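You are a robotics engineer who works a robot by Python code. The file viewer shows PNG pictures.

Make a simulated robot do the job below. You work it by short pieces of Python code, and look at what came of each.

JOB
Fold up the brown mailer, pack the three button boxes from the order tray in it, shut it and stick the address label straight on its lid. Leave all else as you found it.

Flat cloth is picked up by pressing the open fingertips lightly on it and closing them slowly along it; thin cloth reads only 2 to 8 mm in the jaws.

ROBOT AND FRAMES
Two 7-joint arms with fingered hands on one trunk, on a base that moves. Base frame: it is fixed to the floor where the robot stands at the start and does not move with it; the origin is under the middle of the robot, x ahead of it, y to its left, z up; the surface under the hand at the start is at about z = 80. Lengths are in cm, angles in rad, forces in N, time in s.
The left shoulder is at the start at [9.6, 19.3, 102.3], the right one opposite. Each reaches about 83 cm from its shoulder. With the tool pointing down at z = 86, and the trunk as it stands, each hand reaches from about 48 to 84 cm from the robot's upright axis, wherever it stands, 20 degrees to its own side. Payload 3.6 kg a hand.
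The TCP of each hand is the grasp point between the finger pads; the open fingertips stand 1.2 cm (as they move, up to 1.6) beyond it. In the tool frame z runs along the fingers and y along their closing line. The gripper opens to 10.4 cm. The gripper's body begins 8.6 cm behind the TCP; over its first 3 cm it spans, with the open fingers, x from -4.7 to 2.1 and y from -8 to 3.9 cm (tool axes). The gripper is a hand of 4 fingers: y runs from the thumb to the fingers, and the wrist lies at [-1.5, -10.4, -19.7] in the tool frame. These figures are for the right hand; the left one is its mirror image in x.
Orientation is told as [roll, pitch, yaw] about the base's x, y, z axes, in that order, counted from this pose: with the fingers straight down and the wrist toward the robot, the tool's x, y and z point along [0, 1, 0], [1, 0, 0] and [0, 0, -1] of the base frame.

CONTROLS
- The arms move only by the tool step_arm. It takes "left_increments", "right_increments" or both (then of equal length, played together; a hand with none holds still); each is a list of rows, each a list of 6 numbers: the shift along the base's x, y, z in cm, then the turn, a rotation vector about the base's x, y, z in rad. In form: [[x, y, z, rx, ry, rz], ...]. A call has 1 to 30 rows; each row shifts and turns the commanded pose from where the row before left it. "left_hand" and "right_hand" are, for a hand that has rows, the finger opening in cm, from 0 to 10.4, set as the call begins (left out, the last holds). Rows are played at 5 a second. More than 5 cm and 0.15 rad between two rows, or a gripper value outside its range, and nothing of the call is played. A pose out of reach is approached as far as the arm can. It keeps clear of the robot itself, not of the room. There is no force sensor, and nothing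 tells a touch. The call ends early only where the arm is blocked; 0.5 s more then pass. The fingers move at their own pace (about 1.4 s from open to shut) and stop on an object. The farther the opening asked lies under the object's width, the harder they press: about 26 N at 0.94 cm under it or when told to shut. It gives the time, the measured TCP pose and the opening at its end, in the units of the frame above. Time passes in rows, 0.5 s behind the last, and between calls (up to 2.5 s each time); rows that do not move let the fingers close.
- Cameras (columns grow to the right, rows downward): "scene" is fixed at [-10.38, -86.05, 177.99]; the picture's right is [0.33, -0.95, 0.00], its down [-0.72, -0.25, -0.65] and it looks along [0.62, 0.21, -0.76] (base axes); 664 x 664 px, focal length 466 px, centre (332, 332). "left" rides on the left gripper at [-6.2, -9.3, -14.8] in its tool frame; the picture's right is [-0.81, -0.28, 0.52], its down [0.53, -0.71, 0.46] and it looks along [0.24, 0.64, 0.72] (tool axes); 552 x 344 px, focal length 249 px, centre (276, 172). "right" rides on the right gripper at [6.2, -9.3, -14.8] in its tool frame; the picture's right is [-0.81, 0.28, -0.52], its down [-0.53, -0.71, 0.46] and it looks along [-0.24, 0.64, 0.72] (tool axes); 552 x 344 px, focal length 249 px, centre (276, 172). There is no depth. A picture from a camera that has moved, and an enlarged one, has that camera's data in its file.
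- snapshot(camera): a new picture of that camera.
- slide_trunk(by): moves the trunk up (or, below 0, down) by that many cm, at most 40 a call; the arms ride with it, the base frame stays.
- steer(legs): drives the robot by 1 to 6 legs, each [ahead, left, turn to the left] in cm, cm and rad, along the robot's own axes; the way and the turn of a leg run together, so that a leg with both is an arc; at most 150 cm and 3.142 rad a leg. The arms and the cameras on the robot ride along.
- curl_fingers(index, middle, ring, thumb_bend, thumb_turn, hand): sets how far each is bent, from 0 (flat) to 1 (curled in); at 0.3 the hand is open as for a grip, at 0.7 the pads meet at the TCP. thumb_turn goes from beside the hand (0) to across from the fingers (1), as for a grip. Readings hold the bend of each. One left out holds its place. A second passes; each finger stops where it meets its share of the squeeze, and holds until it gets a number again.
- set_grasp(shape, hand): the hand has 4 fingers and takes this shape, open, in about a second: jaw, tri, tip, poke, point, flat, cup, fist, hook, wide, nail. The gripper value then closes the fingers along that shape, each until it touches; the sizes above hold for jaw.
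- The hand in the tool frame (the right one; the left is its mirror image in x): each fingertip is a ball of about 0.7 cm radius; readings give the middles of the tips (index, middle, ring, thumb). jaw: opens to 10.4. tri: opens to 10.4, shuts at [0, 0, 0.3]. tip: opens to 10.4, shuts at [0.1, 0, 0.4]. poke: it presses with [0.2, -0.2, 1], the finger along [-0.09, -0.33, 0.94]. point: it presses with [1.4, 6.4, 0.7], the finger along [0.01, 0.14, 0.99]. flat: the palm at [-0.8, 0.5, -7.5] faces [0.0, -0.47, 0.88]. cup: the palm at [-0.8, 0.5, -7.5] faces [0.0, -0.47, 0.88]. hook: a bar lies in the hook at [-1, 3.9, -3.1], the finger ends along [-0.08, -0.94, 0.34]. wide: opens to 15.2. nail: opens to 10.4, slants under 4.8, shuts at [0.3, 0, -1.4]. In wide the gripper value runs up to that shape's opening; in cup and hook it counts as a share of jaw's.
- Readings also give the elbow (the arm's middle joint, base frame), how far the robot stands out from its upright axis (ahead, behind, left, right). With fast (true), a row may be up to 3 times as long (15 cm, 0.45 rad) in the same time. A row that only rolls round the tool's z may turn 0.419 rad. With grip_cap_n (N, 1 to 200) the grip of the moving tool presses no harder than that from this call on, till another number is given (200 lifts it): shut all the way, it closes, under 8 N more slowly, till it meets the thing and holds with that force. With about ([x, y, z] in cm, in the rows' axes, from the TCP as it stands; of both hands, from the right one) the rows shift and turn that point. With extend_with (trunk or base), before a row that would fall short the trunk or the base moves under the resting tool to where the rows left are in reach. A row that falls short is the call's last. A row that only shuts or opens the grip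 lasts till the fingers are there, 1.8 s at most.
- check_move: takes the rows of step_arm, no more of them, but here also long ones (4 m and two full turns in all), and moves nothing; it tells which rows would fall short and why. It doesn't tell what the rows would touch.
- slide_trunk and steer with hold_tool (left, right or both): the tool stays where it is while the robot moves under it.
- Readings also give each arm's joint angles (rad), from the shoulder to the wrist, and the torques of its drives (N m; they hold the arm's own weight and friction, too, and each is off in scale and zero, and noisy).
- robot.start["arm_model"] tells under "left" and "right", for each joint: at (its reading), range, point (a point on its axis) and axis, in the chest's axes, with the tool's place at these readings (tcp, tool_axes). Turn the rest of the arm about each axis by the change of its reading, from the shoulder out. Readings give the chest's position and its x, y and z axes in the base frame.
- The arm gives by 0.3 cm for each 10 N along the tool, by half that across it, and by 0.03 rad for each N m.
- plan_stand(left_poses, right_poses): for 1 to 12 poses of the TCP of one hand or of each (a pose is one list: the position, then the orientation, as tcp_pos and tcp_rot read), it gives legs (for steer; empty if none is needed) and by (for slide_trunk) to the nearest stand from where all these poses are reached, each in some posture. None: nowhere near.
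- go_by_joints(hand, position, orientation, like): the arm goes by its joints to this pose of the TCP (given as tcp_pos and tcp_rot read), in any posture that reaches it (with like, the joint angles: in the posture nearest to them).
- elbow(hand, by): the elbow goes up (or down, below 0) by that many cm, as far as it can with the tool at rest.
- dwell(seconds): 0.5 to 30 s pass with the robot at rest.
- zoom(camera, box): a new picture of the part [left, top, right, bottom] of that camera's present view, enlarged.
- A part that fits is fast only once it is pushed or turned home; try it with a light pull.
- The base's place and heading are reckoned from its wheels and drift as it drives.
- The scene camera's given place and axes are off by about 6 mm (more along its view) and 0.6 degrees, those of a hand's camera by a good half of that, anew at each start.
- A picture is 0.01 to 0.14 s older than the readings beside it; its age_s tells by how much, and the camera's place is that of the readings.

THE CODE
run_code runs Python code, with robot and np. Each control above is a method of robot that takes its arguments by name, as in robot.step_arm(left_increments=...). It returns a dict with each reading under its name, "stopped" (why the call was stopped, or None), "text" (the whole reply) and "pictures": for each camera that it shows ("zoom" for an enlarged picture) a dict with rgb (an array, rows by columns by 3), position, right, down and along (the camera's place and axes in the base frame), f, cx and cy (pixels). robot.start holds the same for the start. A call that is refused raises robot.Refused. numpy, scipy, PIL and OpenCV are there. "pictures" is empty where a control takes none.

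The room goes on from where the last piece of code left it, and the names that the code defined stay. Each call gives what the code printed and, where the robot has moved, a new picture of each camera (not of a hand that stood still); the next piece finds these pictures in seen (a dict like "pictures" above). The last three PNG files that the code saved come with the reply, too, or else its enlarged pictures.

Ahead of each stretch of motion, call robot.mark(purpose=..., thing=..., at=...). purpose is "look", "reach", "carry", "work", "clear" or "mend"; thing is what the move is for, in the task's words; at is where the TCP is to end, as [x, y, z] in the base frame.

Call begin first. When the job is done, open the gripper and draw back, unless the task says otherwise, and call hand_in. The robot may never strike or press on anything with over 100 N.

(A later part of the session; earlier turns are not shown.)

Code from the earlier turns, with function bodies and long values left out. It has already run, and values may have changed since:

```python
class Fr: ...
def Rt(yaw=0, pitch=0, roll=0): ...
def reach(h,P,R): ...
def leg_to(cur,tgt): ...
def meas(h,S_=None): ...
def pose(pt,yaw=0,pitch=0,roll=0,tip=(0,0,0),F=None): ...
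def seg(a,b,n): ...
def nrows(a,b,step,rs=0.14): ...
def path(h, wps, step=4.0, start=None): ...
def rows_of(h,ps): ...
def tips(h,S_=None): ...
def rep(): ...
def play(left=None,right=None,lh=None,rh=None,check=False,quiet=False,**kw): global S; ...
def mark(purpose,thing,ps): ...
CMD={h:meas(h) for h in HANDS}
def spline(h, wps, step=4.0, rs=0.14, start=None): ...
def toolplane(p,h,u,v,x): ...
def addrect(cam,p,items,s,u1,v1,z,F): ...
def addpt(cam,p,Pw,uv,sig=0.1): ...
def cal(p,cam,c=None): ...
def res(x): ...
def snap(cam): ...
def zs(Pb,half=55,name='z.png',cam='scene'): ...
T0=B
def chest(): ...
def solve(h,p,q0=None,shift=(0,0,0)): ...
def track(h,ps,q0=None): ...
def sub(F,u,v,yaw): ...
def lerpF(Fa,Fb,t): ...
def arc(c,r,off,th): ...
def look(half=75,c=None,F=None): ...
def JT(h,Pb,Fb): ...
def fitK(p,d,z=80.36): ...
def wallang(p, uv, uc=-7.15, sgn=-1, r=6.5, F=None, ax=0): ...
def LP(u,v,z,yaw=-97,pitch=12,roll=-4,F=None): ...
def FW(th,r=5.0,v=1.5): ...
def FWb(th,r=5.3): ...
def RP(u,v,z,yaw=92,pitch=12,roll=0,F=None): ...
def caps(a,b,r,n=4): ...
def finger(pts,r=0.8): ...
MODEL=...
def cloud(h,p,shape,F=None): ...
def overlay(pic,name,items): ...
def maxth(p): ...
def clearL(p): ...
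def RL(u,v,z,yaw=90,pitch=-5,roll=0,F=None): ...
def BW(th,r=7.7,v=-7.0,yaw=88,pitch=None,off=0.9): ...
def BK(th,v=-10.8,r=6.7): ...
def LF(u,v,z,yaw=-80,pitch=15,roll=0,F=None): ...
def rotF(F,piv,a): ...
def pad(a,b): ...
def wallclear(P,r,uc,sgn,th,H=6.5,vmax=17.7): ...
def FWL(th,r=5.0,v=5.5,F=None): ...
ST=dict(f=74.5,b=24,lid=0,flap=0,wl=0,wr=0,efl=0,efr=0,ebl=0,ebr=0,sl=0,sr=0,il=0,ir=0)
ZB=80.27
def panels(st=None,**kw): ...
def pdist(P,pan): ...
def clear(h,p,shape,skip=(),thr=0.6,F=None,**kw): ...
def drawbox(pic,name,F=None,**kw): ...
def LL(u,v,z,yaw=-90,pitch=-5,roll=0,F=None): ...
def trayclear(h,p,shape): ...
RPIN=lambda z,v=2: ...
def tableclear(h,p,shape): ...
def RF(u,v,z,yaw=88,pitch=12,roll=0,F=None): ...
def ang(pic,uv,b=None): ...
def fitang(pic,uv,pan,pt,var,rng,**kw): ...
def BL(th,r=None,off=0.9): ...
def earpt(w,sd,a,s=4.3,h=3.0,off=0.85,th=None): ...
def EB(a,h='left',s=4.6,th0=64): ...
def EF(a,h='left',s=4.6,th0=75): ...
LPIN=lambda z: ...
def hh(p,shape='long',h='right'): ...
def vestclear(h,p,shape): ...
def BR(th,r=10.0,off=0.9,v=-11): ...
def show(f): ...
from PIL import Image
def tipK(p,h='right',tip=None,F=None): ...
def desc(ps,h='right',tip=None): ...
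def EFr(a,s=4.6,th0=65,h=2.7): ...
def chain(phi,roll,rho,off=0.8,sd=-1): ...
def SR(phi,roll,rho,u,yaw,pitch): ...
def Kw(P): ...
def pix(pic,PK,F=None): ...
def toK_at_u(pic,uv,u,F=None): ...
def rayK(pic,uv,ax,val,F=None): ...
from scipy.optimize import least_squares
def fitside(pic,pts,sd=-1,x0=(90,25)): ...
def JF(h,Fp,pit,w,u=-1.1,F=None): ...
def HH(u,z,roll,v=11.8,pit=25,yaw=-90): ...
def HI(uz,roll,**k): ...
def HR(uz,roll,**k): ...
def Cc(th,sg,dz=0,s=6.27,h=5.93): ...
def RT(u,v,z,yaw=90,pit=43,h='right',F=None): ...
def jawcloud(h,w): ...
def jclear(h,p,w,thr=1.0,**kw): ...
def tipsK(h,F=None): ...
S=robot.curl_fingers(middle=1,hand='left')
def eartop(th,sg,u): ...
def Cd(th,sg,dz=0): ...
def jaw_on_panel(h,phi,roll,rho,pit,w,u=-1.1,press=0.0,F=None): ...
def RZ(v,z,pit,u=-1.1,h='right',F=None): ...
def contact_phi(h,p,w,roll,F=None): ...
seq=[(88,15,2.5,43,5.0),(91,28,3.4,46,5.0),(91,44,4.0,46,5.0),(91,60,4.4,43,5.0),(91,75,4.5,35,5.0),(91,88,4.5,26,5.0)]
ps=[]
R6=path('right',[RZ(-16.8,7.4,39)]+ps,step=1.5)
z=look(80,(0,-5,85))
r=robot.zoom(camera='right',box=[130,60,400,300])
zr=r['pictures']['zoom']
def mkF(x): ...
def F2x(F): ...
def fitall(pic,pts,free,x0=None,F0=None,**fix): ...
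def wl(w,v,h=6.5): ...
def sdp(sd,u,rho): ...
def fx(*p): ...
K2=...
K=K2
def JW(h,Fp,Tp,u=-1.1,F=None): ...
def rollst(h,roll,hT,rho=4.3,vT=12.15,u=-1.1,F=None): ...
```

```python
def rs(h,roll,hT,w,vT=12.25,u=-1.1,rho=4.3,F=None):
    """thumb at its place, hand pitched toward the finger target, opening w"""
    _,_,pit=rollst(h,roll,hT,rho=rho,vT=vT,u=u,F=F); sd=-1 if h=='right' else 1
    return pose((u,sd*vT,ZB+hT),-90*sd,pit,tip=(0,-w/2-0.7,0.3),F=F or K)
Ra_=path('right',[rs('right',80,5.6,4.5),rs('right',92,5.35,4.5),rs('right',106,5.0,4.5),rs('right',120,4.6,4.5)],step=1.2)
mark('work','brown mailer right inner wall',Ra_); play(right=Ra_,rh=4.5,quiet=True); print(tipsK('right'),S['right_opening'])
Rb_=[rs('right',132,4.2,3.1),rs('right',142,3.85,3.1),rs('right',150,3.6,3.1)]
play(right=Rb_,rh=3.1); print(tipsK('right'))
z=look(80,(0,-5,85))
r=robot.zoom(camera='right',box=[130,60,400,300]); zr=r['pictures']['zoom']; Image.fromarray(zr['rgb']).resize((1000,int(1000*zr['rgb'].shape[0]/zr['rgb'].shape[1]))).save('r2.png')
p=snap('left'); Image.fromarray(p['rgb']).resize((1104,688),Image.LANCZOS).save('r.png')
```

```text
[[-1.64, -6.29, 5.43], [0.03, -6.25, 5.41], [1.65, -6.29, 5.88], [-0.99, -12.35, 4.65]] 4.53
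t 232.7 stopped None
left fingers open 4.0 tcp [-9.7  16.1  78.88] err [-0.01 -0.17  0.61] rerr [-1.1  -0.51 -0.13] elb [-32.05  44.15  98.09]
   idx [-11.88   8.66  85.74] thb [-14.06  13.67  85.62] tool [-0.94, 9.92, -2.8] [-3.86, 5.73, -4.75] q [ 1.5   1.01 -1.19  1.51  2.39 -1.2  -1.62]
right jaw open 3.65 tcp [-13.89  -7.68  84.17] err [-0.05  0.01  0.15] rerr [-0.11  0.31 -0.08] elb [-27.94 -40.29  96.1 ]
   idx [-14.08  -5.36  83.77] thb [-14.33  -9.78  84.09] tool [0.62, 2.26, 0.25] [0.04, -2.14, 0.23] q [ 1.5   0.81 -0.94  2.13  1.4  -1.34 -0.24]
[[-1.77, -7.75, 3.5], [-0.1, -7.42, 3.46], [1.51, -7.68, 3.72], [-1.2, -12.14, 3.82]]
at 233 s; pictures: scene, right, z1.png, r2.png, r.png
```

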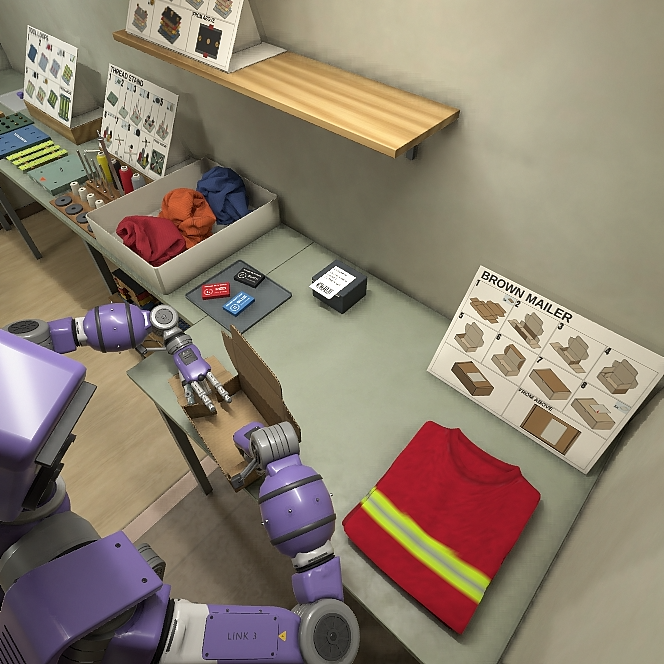

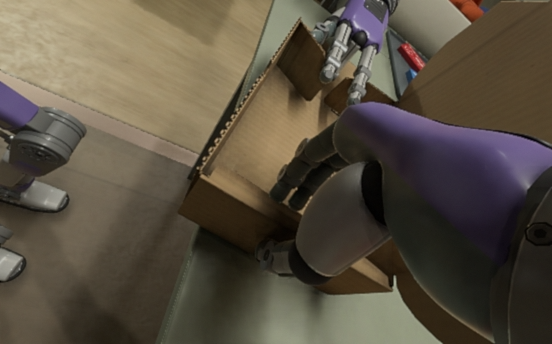

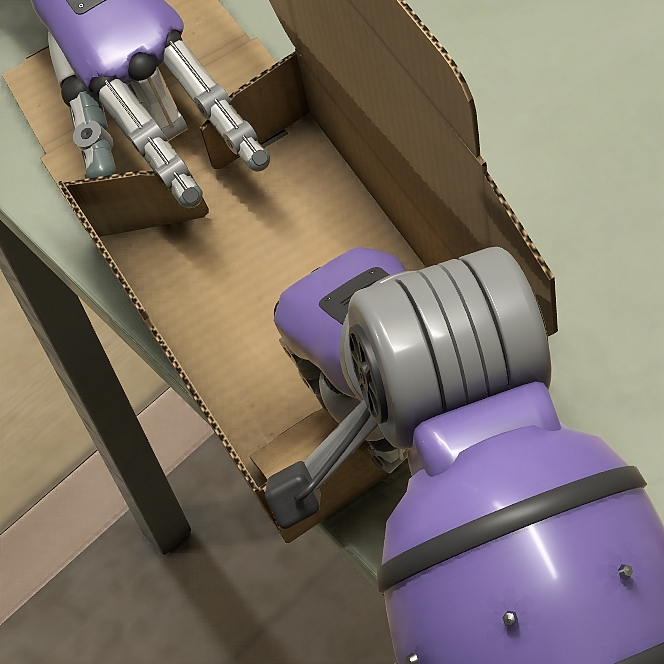

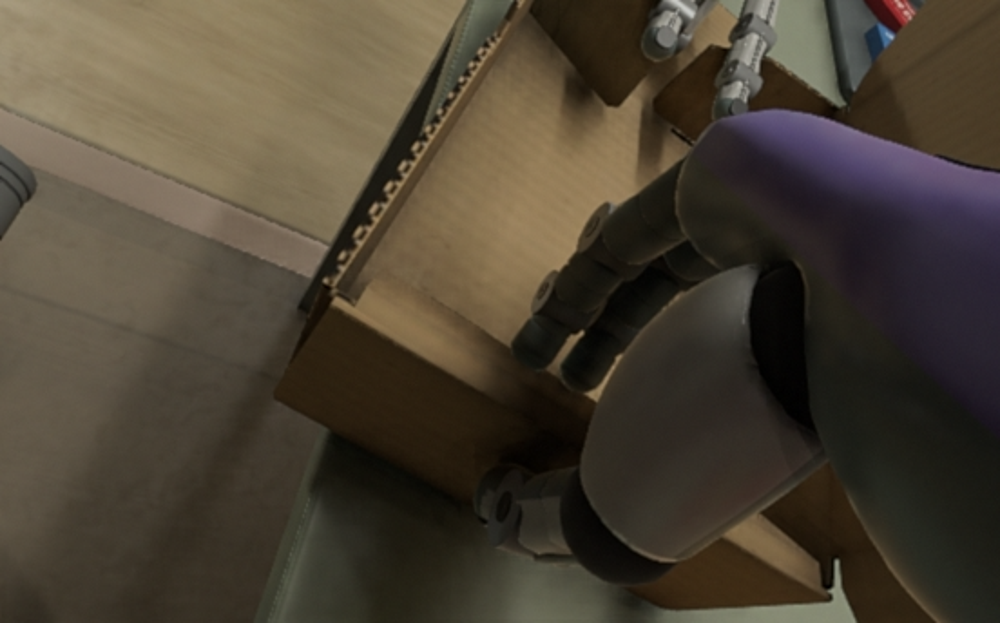

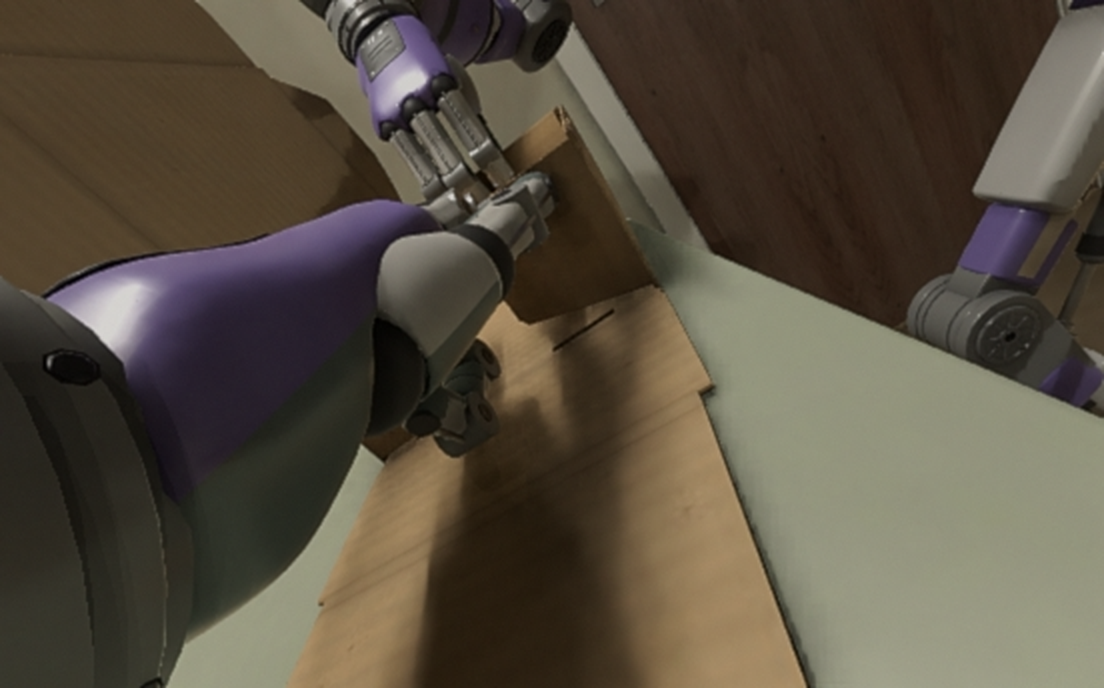

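```python
Rc_=[rs('right',160,3.2,1.0,vT=12.2),rs('right',172,2.8,1.0,vT=12.15),rs('right',180,2.5,1.0,vT=12.15)]
for p in Rc_: print(np.round(K.l(p[0])-[0,0,ZB],2))
play(right=Rc_,rh=1.0); print(tipsK('right')); print(S['text'][-300:])
z=look(80,(0,-5,85))
r=robot.zoom(camera='right',box=[130,60,400,300]); zr=r['pictures']['zoom']; Image.fromarray(zr['rgb']).resize((1000,int(1000*zr['rgb'].shape[0]/zr['rgb'].shape[1]))).save('r2.png')
```

```text
[ -1.1  -10.98   3.37]
[ -1.1  -10.92   2.93]
[ -1.1  -10.92   2.67]
t 233.6 stopped None
left fingers open 4.0 tcp [-9.71 16.11 78.88] err [-0.02 -0.16  0.61] rerr [-0.99 -0.53 -0.13] elb [-32.05  44.15  98.09]
   idx [-11.75   8.64  85.74] thb [-14.07  13.66  85.61] tool [-0.8, 9.92, -2.82] [-3.86, 5.73, -4.75] q [ 1.51  1.01 -1.19  1.51  2.39 -1.2  -1.61]
right jaw open 2.83 tcp [-13.99  -8.47  83.35] err [0.02 0.14 0.41] rerr [ 0.38 -0.25 -0.15] elb [-28.33 -41.    96.1 ]
   idx [-14.14  -6.35  82.76] thb [-14.34  -9.82  83.36] tool [0.55, 2.11, 0.38] [0.09, -1.38, 0.13] q [ 1.49  0.82 -0.95  2.14  1.38 -1.35 -0.25]
[[-1.65, -8.72, 2.49], [-0.0, -8.62, 2.6], [1.59, -8.63, 2.87], [-1.2, -12.17, 3.09]]
rn about the tool's z of: [1.396, -3.142]
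trunk travel left (down, up): [-32.0, 21.6]
robot x, y, heading: [-9.8, -32.16, -0.411]
stands out: [54.4, 28.1, 51.4, 47.8]
chest position: [-4.23, -34.4, 109.94]
chest axes: [[0.7672, -0.3337, -0.5478], [0.3987, 0.9171, -0.0002], [0.5025, -0.2183, 0.8366]]
at 234 s; pictures: scene, right, z1.png, r2.png
```

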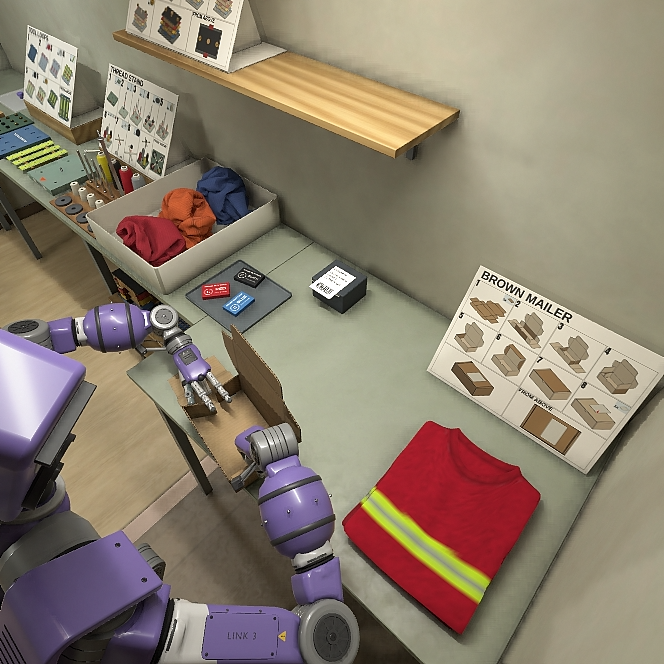

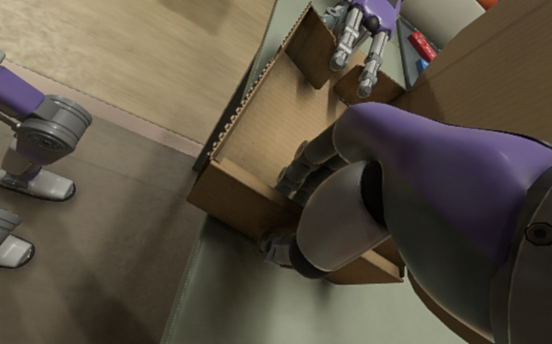

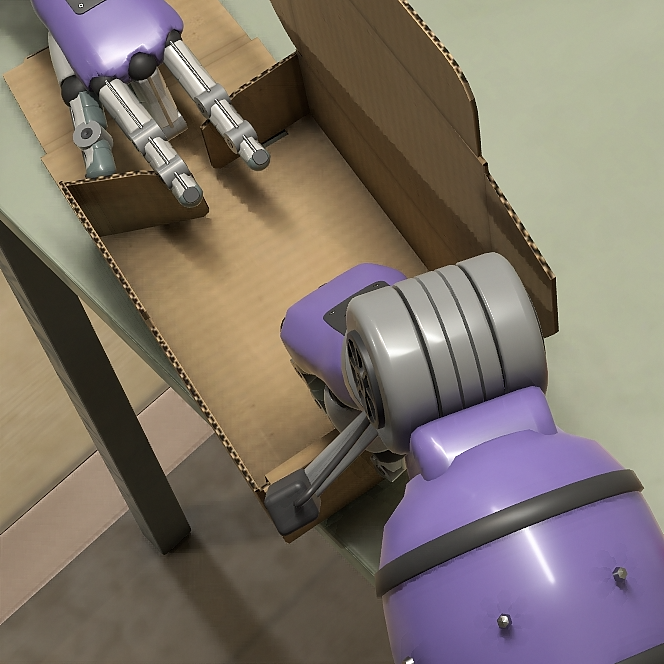

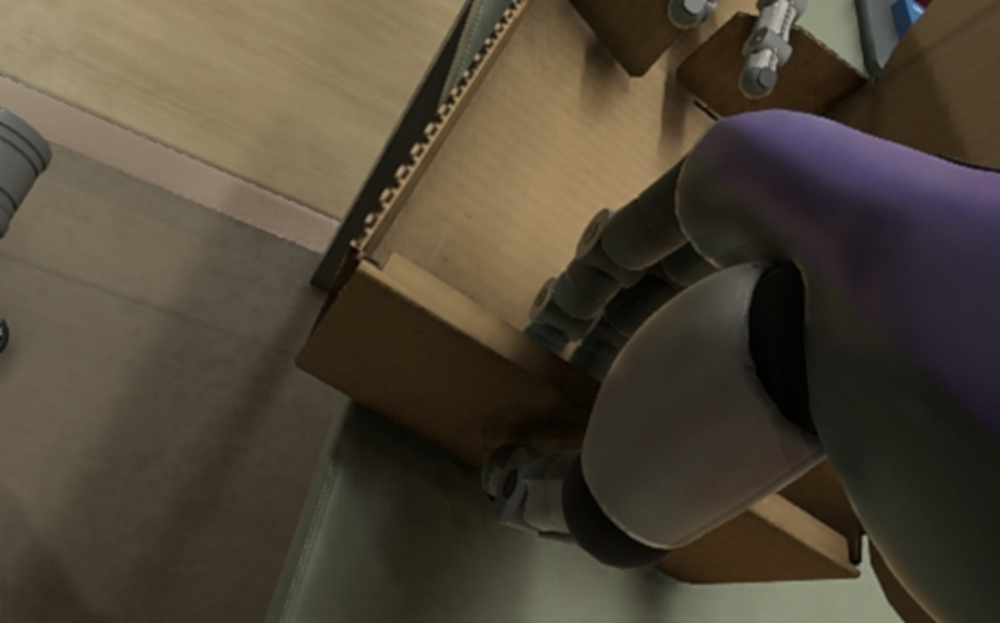

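```python
def shift(p,du=0,dv=0,dz=0,F=None): return (p[0]+(F or K).R@np.array([du,dv,dz]),p[1])
p0=CMD['right']
rows=[shift(p0,0,-0.1,0.35),shift(p0,0,-0.1,0.7),shift(p0,0,-0.1,0.7),shift(p0,0,-0.1,0.7)]
play(right=rows,rh=0.0); print(tipsK('right'))
z=look(80,(0,-5,85))
r=robot.zoom(camera='right',box=[130,60,400,300]); zr=r['pictures']['zoom']; Image.fromarray(zr['rgb']).resize((1000,int(1000*zr['rgb'].shape[0]/zr['rgb'].shape[1]))).save('r2.png')
```

```text
t 234.9 stopped None
left fingers open 4.04 tcp [-9.67 16.07 78.87] err [ 0.02 -0.2   0.6 ] rerr [-0.99 -0.53 -0.02] elb [-31.66  44.13  98.45]
   idx [-11.7    8.6   85.73] thb [-14.03  13.62  85.6 ] tool [-0.8, 9.92, -2.82] [-3.86, 5.73, -4.75] q [ 1.51  1.02 -1.19  1.52  2.39 -1.2  -1.61]
right jaw open 2.54 tcp [-13.98  -8.54  83.84] err [0.04 0.17 0.2 ] rerr [-0.09  0.07 -0.18] elb [-28.43 -40.53  96.2 ]
   idx [-14.14  -6.42  83.23] thb [-14.33  -9.88  83.86] tool [0.55, 2.11, 0.38] [0.09, -1.38, 0.13] q [ 1.5   0.82 -0.95  2.14  1.39 -1.37 -0.24]
[[-1.64, -8.79, 2.96], [0.0, -8.72, 2.91], [1.65, -8.9, 3.37], [-1.19, -12.23, 3.59]]
at 235 s; pictures: scene, right, z1.png, r2.png
```

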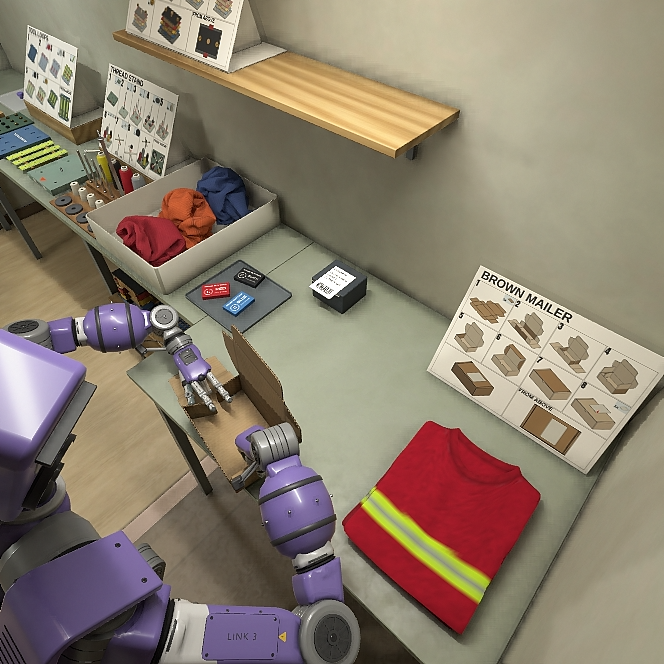

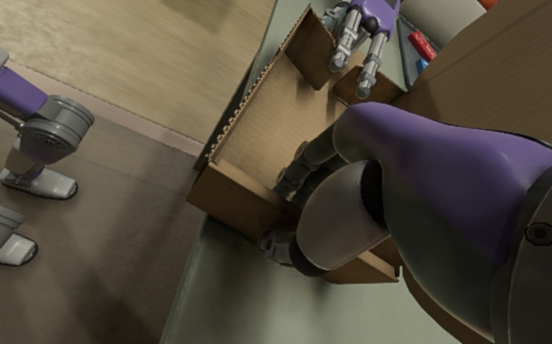

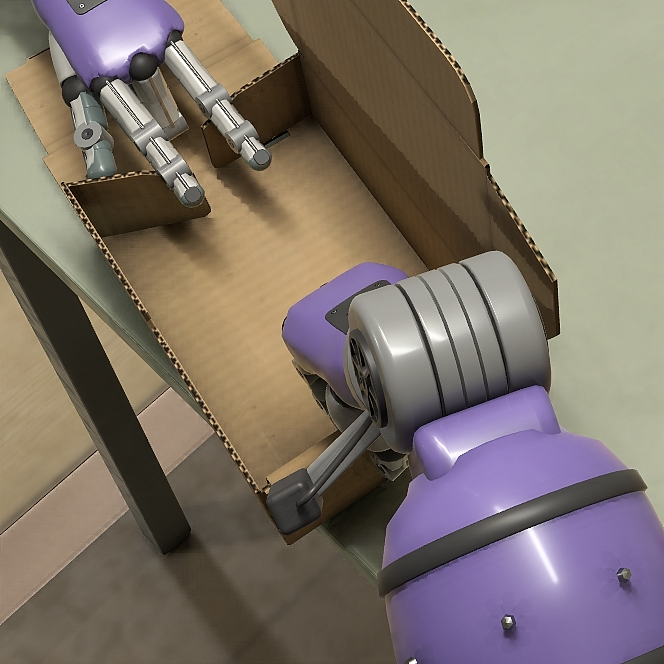

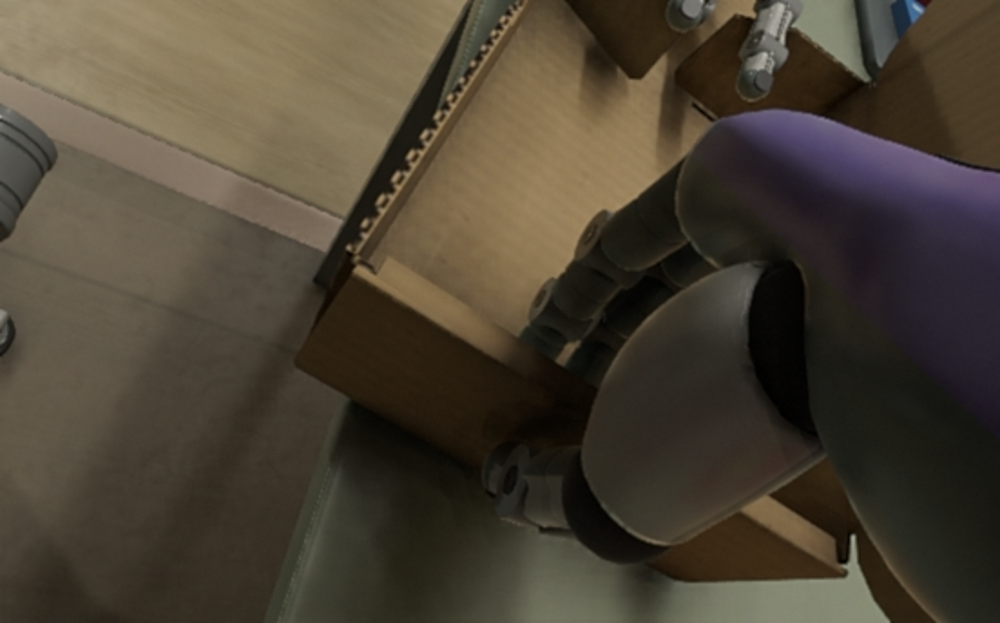

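```python
rows=[shift(p0,0,-0.1,0.3)]*4
play(right=rows,rh=0.0,grip_cap_n=200); print(tipsK('right'))
z=look(80,(0,-5,85))
r=robot.zoom(camera='right',box=[130,60,400,300]); zr=r['pictures']['zoom']; Image.fromarray(zr['rgb']).resize((1000,int(1000*zr['rgb'].shape[0]/zr['rgb'].shape[1]))).save('r2.png')
```

```text
t 236.2 stopped None
left fingers open 4.05 tcp [-9.68 16.07 78.87] err [ 0.01 -0.19  0.6 ] rerr [-0.93 -0.49  0.02] elb [-31.66  44.13  98.45]
   idx [-11.7    8.59  85.72] thb [-14.03  13.61  85.6 ] tool [-0.8, 9.92, -2.82] [-3.86, 5.73, -4.75] q [ 1.51  1.02 -1.19  1.52  2.39 -1.2  -1.61]
right jaw open 2.23 tcp [-13.91  -8.57  83.54] err [0.12 0.14 0.3 ] rerr [ 0.16 -0.15 -0.22] elb [-28.42 -40.9   96.01]
   idx [-14.14  -6.66  82.99] thb [-14.18  -9.86  83.49] tool [0.59, 1.88, 0.35] [0.03, -1.31, 0.19] q [ 1.5   0.82 -0.95  2.14  1.39 -1.36 -0.25]
[[-1.59, -9.03, 2.72], [0.12, -8.93, 2.68], [1.65, -8.96, 3.19], [-1.04, -12.19, 3.22]]
at 236 s; pictures: scene, right, z1.png, r2.png
```

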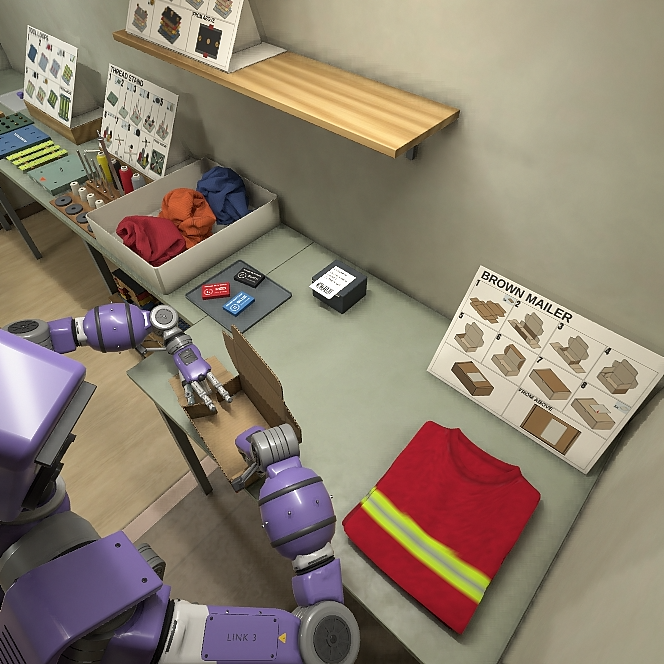

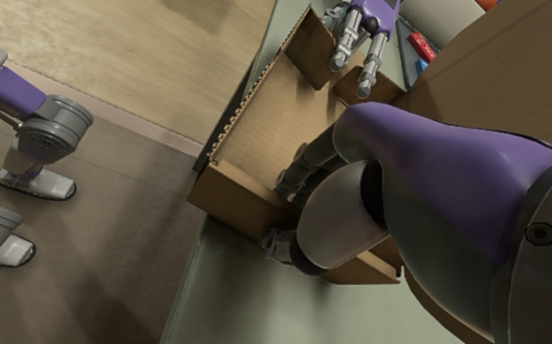

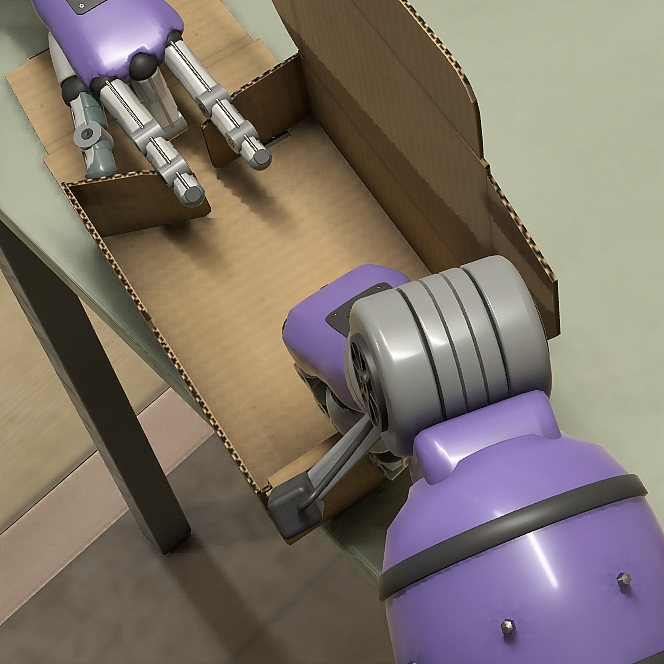

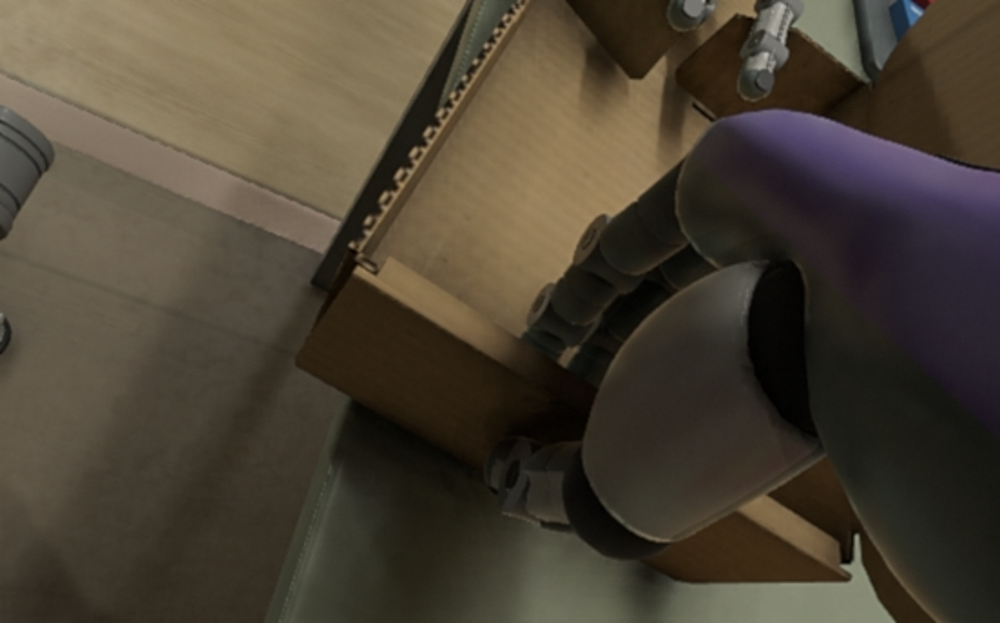

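```python
def zc(cam,box,name,W=1000):
    r=robot.zoom(camera=cam,box=box); zr=r['pictures']['zoom']; im=Image.fromarray(zr['rgb']); 
    sc=W/zr['rgb'].shape[1]; im.resize((W,int(sc*zr['rgb'].shape[0])),Image.LANCZOS).save(name)
    return zr,sc
a,_=zc('right',[185,130,285,215],'r2.png')
b,_=zc('right',[340,230,430,300],'r3.png')
z=look(28,(-6,-10,84))
```

```text
at 236 s; pictures: r2.png, r3.png, z1.png
```

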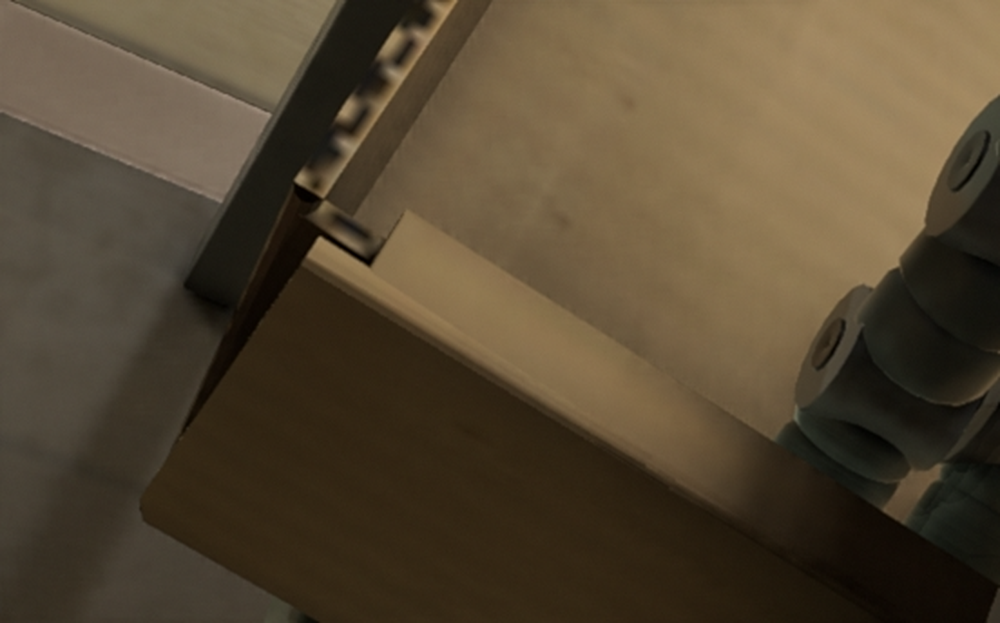

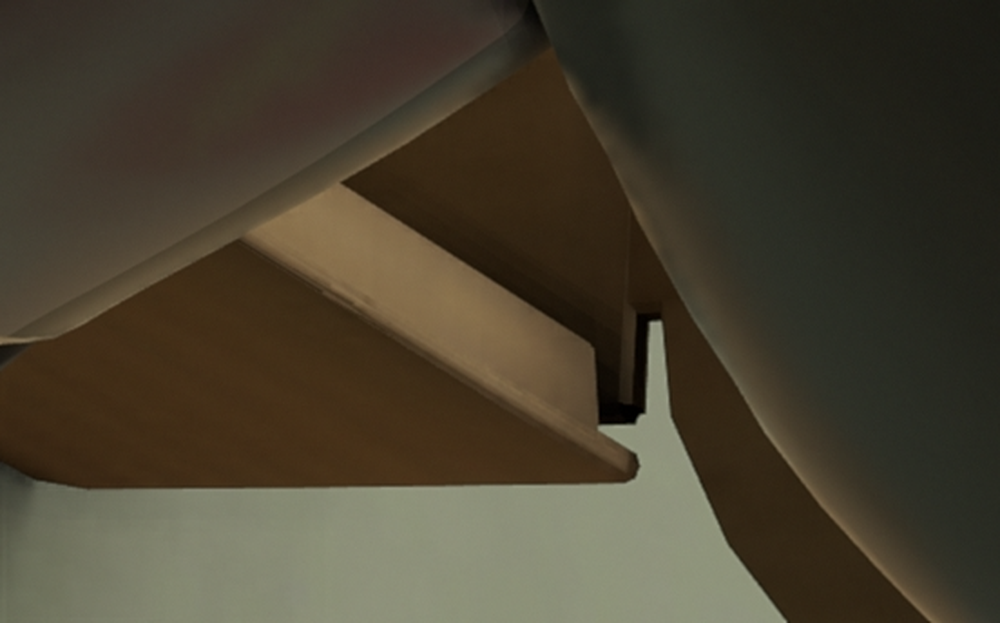

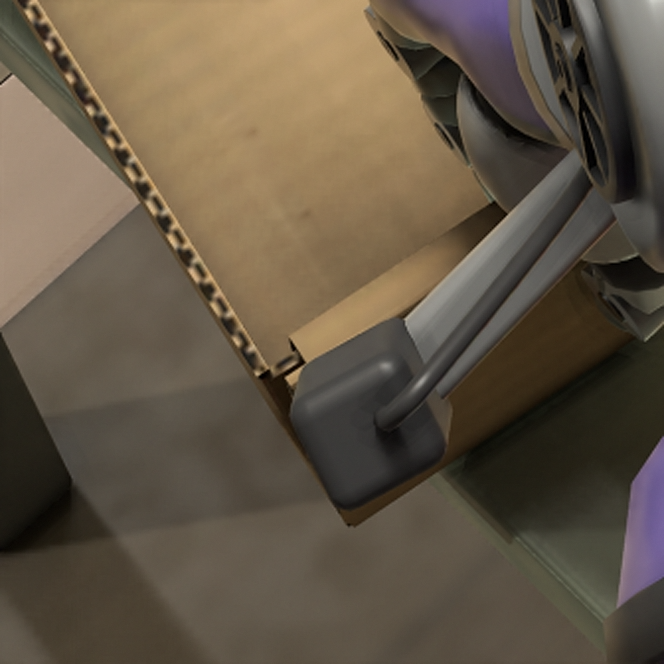

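```python
def TP(h,vT,hT,pit,yT=-1.3,u=-1.1,F=None):
    sd=-1 if h=='right' else 1
    return pose((u,sd*vT,ZB+hT),-90*sd,pit,tip=(0,yT,0.2),F=F or K)
print(np.round(K.l(CMD['right'][0]+CMD['right'][1]@np.array([0,-1.3,0.2]))-[0,0,ZB],2))
rows=[TP('right',12.3,2.8,-3),TP('right',12.3,2.6,3),TP('right',12.35,2.45,9),TP('right',12.35,2.45,9),TP('right',12.35,2.45,9)]
play(right=rows,rh=0.0); print(tipsK('right'))
a,_=zc('right',[130,60,400,300],'r2.png')
```

```text
[ -1.1  -12.34   2.91]
t 237.7 stopped None
left fingers open 4.05 tcp [-9.66 16.09 78.88] err [ 0.03 -0.17  0.61] rerr [-1.04 -0.47 -0.04] elb [-32.07  43.82  98.29]
   idx [-11.68   8.63  85.75] thb [-14.01  13.65  85.62] tool [-0.8, 9.92, -2.82] [-3.86, 5.73, -4.75] q [ 1.51  1.02 -1.19  1.51  2.39 -1.2  -1.61]
right jaw open 1.9 tcp [-14.12  -8.98  83.29] err [-0.08 -0.2   0.17] rerr [-0.38  0.19  0.07] elb [-33.55 -44.35  95.98]
   idx [-14.42  -7.71  83.27] thb [-14.34  -9.56  83.27] tool [0.53, 1.17, 0.2] [0.11, -0.61, -0.07] q [ 1.32  0.97 -0.85  2.15  1.54 -1.06 -0.47]
[[-1.68, -10.12, 3.0], [0.02, -9.97, 2.96], [1.58, -9.87, 3.33], [-1.25, -11.92, 3.0]]
at 238 s; pictures: scene, right, r2.png
```

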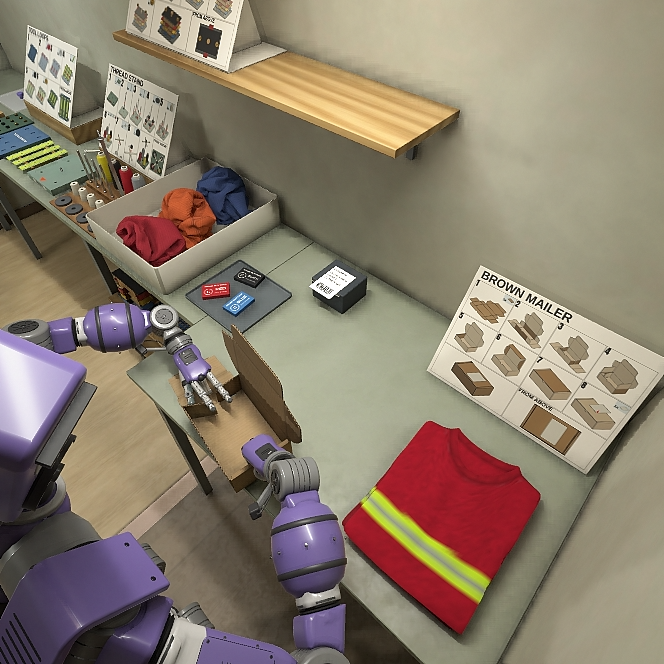

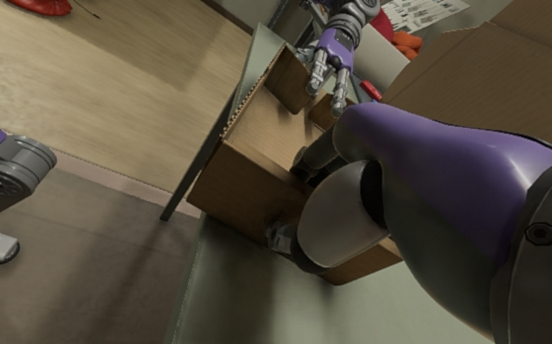

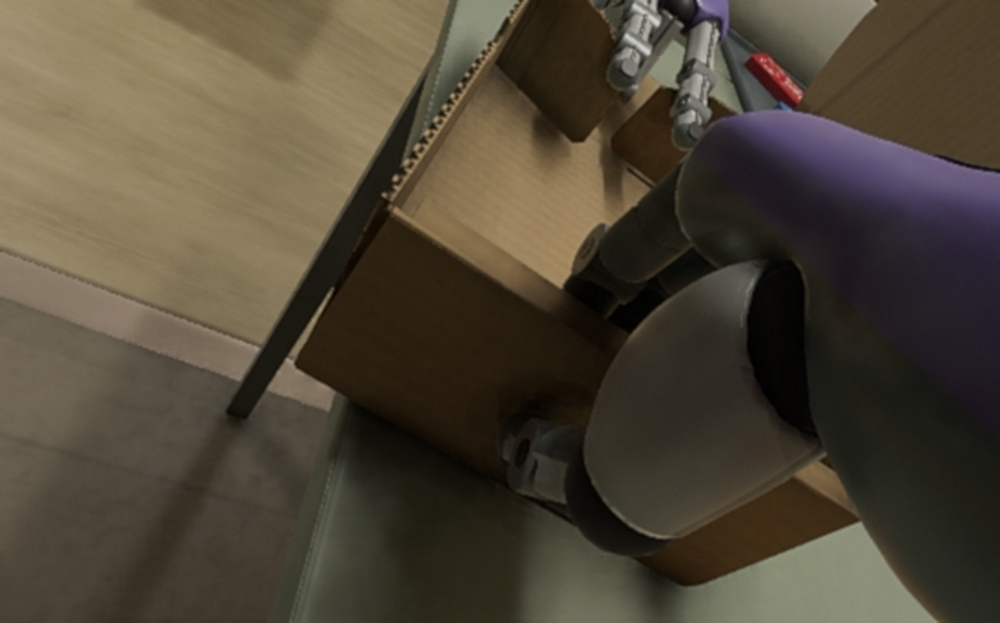

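```python
print([k for k in S.keys()])
a,_=zc('right',[185,110,300,215],'r1.png')
rows=[RZ(-11.05,2.95,3),RZ(-11.05,2.7,-4),RZ(-11.05,2.4,-10),RZ(-11.05,2.3,-10)]
print(np.round(K.l(CMD['right'][0])-[0,0,ZB],2))
play(right=rows,rh=0.0); print(tipsK('right'))
a,_=zc('right',[185,130,285,215],'r2.png')
b,_=zc('right',[340,230,430,300],'r3.png')
```

```text
['stopped', 'text', 'time_s', 'left_tcp_pos', 'left_tcp_rot', 'left_opening', 'left_shape', 'left_bend', 'left_fingertips', 'left_joint angles', 'left_joint torques', 'left_elbow', 'right_tcp_pos', 'right_tcp_rot', 'right_opening', 'right_shape', 'right_bend', 'right_fingertips', 'right_joint angles', 'right_joint torques', 'right_elbow', "right joints allow a turn about the tool's z of", 'trunk travel left (down, up)', 'robot x, y, heading', 'stands out', 'chest position', 'chest axes', 'pictures']
[ -1.1  -11.1    2.85]
t 238.8 stopped None
left fingers open 4.02 tcp [-9.67 16.12 78.88] err [ 0.02 -0.14  0.61] rerr [-1.07 -0.3  -0.11] elb [-32.07  43.82  98.29]
   idx [-11.69   8.66  85.76] thb [-14.01  13.69  85.63] tool [-0.8, 9.92, -2.82] [-3.86, 5.73, -4.75] q [ 1.51  1.01 -1.19  1.51  2.39 -1.2  -1.61]
right jaw open 1.39 tcp [-13.96  -8.85  83.2 ] err [ 0.07 -0.12  0.63] rerr [ 0.11  0.09 -0.19] elb [-27.22 -40.47  96.73]
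   idx [-14.35  -7.88  82.86] thb [-14.24  -9.66  83.23] tool [0.57, 0.93, 0.18] [0.13, -0.84, 0.12] q [ 1.54  0.79 -0.99  2.12  1.37 -1.42 -0.21]
[[-1.57, -10.26, 2.59], [0.09, -10.14, 2.61], [1.72, -9.91, 2.8], [-1.14, -12.0, 2.96]]
at 239 s; pictures: scene, right, r1.png, r2.png, r3.png
```

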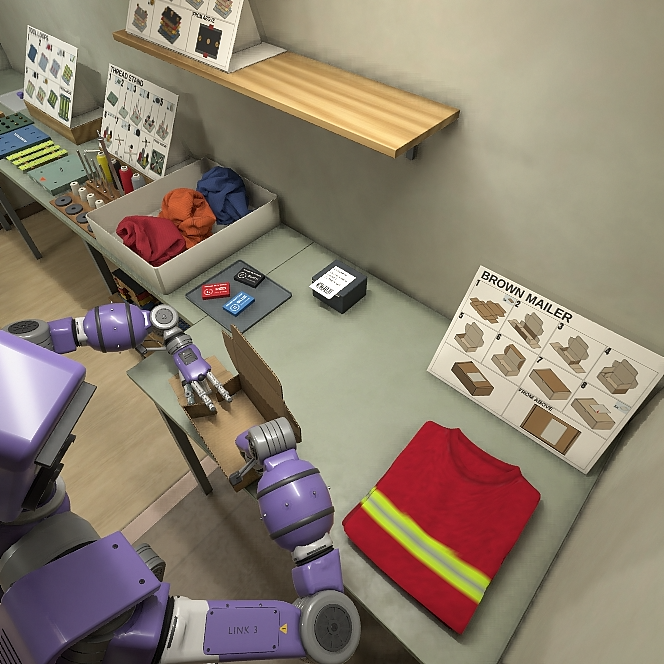

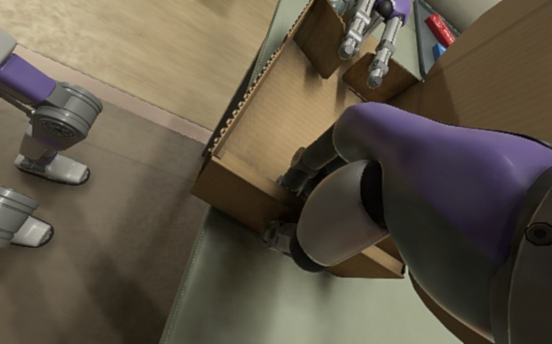

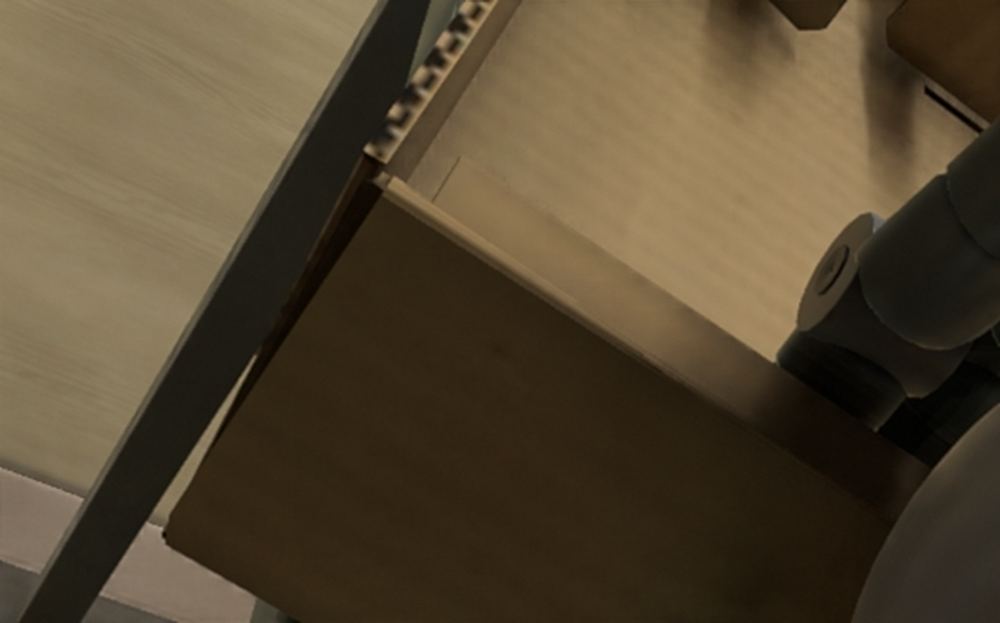

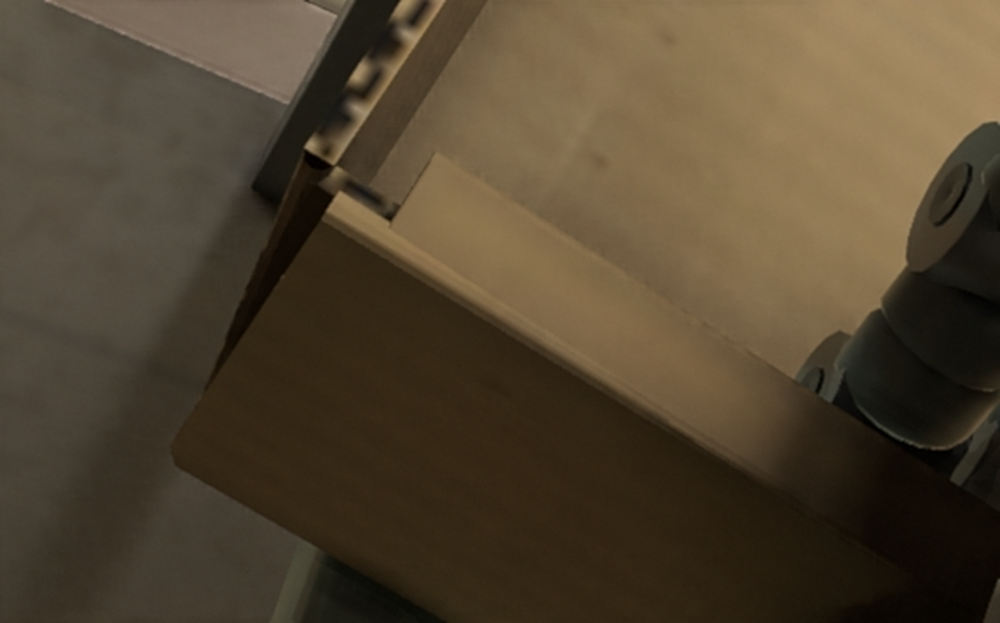

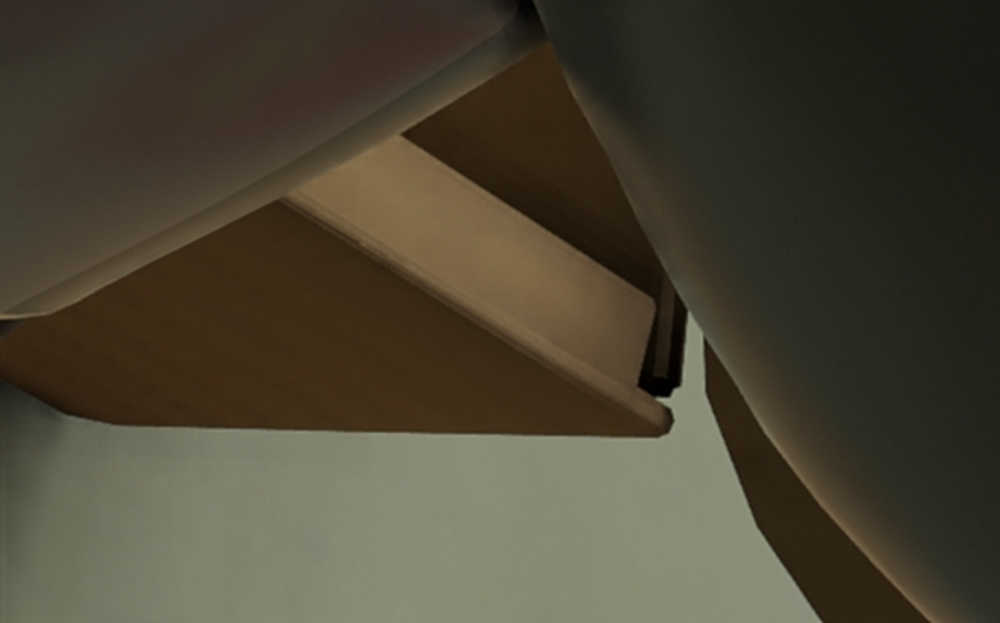

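```python
ST.update(sr=90,ir=180,f=87,b=88)
p=cal(snap('scene')) if 'cal' in globals() and False else snap('scene')
for uv,zz in (((163,293),80.2),((156,268),92),((87,215),92),((232,334),80.3),((187,295),80.3),((293,293),80.3),((240,260),80.3),((128,372),80.16),((143,350),80.16)):
    print(uv,rayK(p,uv,2,zz,F=T0))
KN=mkF([-2.5,-2.5,0])
def LZ(v,z,pit,u=-1.1,F=None): return RZ(v,z,pit,u=u,h='left',F=F)
# right grip in the box frame
gp=(K.l(meas('right')[0]),K.R.T@meas('right')[1])
print(np.round(gp[0],2))
def inF(F,g,dz=0): return (F.w(g[0])+np.array([0,0,dz]),F.R@g[1])
for w in (1.0,):
    c=jawcloud('left',w); 
    p=LZ(26.5,3.5,45,F=KN); P=np.array([KN.l(p[0]+p[1]@(x[:3]*np.array([-1,1,1]))) for x in c]); print(np.round(P[22:28]-[0,0,ZB],1).tolist(), np.round((P[:,2]-c[:,3]).min()-80.16,1))
for pp in (LZ(30,12,45,F=KN),LZ(26.5,3.5,45,F=KN),LZ(22,4.5,42,F=KN),LZ(12.8,9,46,F=KN),LZ(11,2.7,-10,F=KN)):
    print(np.round(T0.l(pp[0]+pp[1]@np.array([1.5,-10.4,-19.7])),1), solve('left',pp))
```

```text
(163, 293) [ 5.01 55.55 80.2 ]
(156, 268) [ 4.66 52.71 92.  ]
(87, 215) [ 4.59 90.17 92.  ]
(232, 334) [ 8.29 27.46 80.3 ]
(187, 295) [ 9.26 49.36 80.3 ]
(293, 293) [30.94 26.35 80.3 ]
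(240, 260) [30.25 49.74 80.3 ]
(128, 372) [-18.07  37.66  80.16]
(143, 350) [-11.35  41.08  80.16]
[ -1.01 -11.15  83.2 ]
[[-0.0, 29.0, 9.9], [-0.0, 26.9, 9.0], [-0.0, 24.7, 8.1], [0.0, 24.9, 6.8], [0.0, 25.1, 5.4], [0.0, 25.3, 4.0]] 1.8
[-2.1 48.8 98.8] (array([ 1.53,  0.96, -0.77,  1.  ,  2.57, -1.68, -1.55]), np.float64(0.01161723231643376), array([-30.53,  43.26,  99.11]))
[-2.1 45.3 90.3] (array([ 1.4 ,  0.87, -0.79,  0.97,  2.53, -1.6 , -1.71]), np.float64(0.029205812518292167), array([-30.34,  41.33,  95.48]))
[-2.1 40.4 92.5] (array([ 1.39,  0.88, -0.81,  1.19,  2.49, -1.43, -1.6 ]), np.float64(0.000767891957044375), array([-30.87,  41.73,  95.48]))
[-2.1 31.7 95.5] (array([ 1.39,  0.82, -0.79,  1.43,  2.47, -1.2 , -1.44]), np.float64(0.02969266643877422), array([-29.77,  40.31,  94.6 ]))
[ -2.1  15.3 104.2] (array([ 1.86,  0.67, -1.29,  1.6 ,  1.64, -1.3 , -0.7 ]), np.float64(0.001404028907909123), array([-22.33,  35.96, 102.02]))
at 239 s; pictures: none, as the robot has not moved
```

```python
KN=mkF([-4.0,-3.5,0])
class FZ:
    def __init__(s,F,dz): s.c=F.c+np.array([0,0,dz]); s.R=F.R; s.yaw=F.yaw
    def w(s,p): return s.c+s.R@np.array(p,float)
    def l(s,p): return (np.array(p,float)-s.c)@s.R
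def blend(t,A,B_): 
    a,b=np.array(F2x(A)),np.array(F2x(B_)); return mkF(a+(b-a)*t)
sm=lambda t:(lambda x:x*x*(3-2*x))(np.clip(t,0,1))
Lp=spline('left',[HH(0,8.3,0,v=10.6),HH(1,12.5,0,v=15,pit=30),LZ(29,13,42,F=KN),LZ(33,11,45,F=KN)],step=2.6)
n=len(Lp)+3; Lp=Lp+[Lp[-1]]*3
gp=(K.l(meas('right')[0]),K.R.T@meas('right')[1])
Rp=[];Fs=[]
for i in range(n):
    t=(i+1)/n; F=blend(sm((t-0.2)/0.7),K,KN); dz=-0.4*(1-sm(t/0.2))+1.2*sm((t-0.1)/0.25)+9.8*sm((t-0.5)/0.5)
    Rp.append(inF(F,gp,dz)); Fs.append(FZ(F,max(dz,0)))
MODEL['horn']=np.array([list(x) for x in MODEL['flat'][:22]]+[list(x) for x in MODEL['flat'][28:]]+[list(x) for x in MODEL['long'][16:25]])
for i in range(n): print(i,round(Fs[i].c[2],1),np.round(Fs[i].l(Lp[i][0]),1),clear('left',Lp[i],'horn',thr=2.0,F=Fs[i],efl=95,ebl=93))
play(left=Lp,right=Rp,check=True)
```

```text
0 0.0 [-1.2 15.3 80.7] {'f': (1.6, 34), 'efl': (0.5, 20), 'ebl': (0.5, 24)}
1 0.2 [-0.9 16.7 82.5] {'efl': (1.9, 20), 'ebl': (1.7, 26)}
2 0.8 [-0.5 18.6 83.6] {}
3 1.2 [-0.3 20.7 85. ] {}
4 1.2 [-0.3 22.5 87.7] {}
5 1.2 [-0.3 24.3 90.4] {}
6 1.9 [-0.3 26.4 91.3] {}
7 3.7 [-0.6 29.1 89.2] {}
8 6.1 [-1.  32.3 85.2] {}
9 8.5 [-1.1 32.9 82.8] {}
10 10.3 [-1.1 33.  81. ] {}
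11 11.0 [-1.1 33.  80.3] {}
12 rows: every row is in reach
left fingertips at the last pose, as now bent (base frame): [[45.5, -29.1, 100.4], [51.0, -21.0, 95.1], [49.3, -31.0, 100.1], [44.4, -23.9, 98.8]]
right fingertips at the last pose, as now bent (base frame): [[30.7, -64.1, 94.0], [32.3, -64.7, 94.0], [33.9, -65.2, 94.2], [30.5, -65.9, 94.4]]
at 239 s; pictures: scene
```

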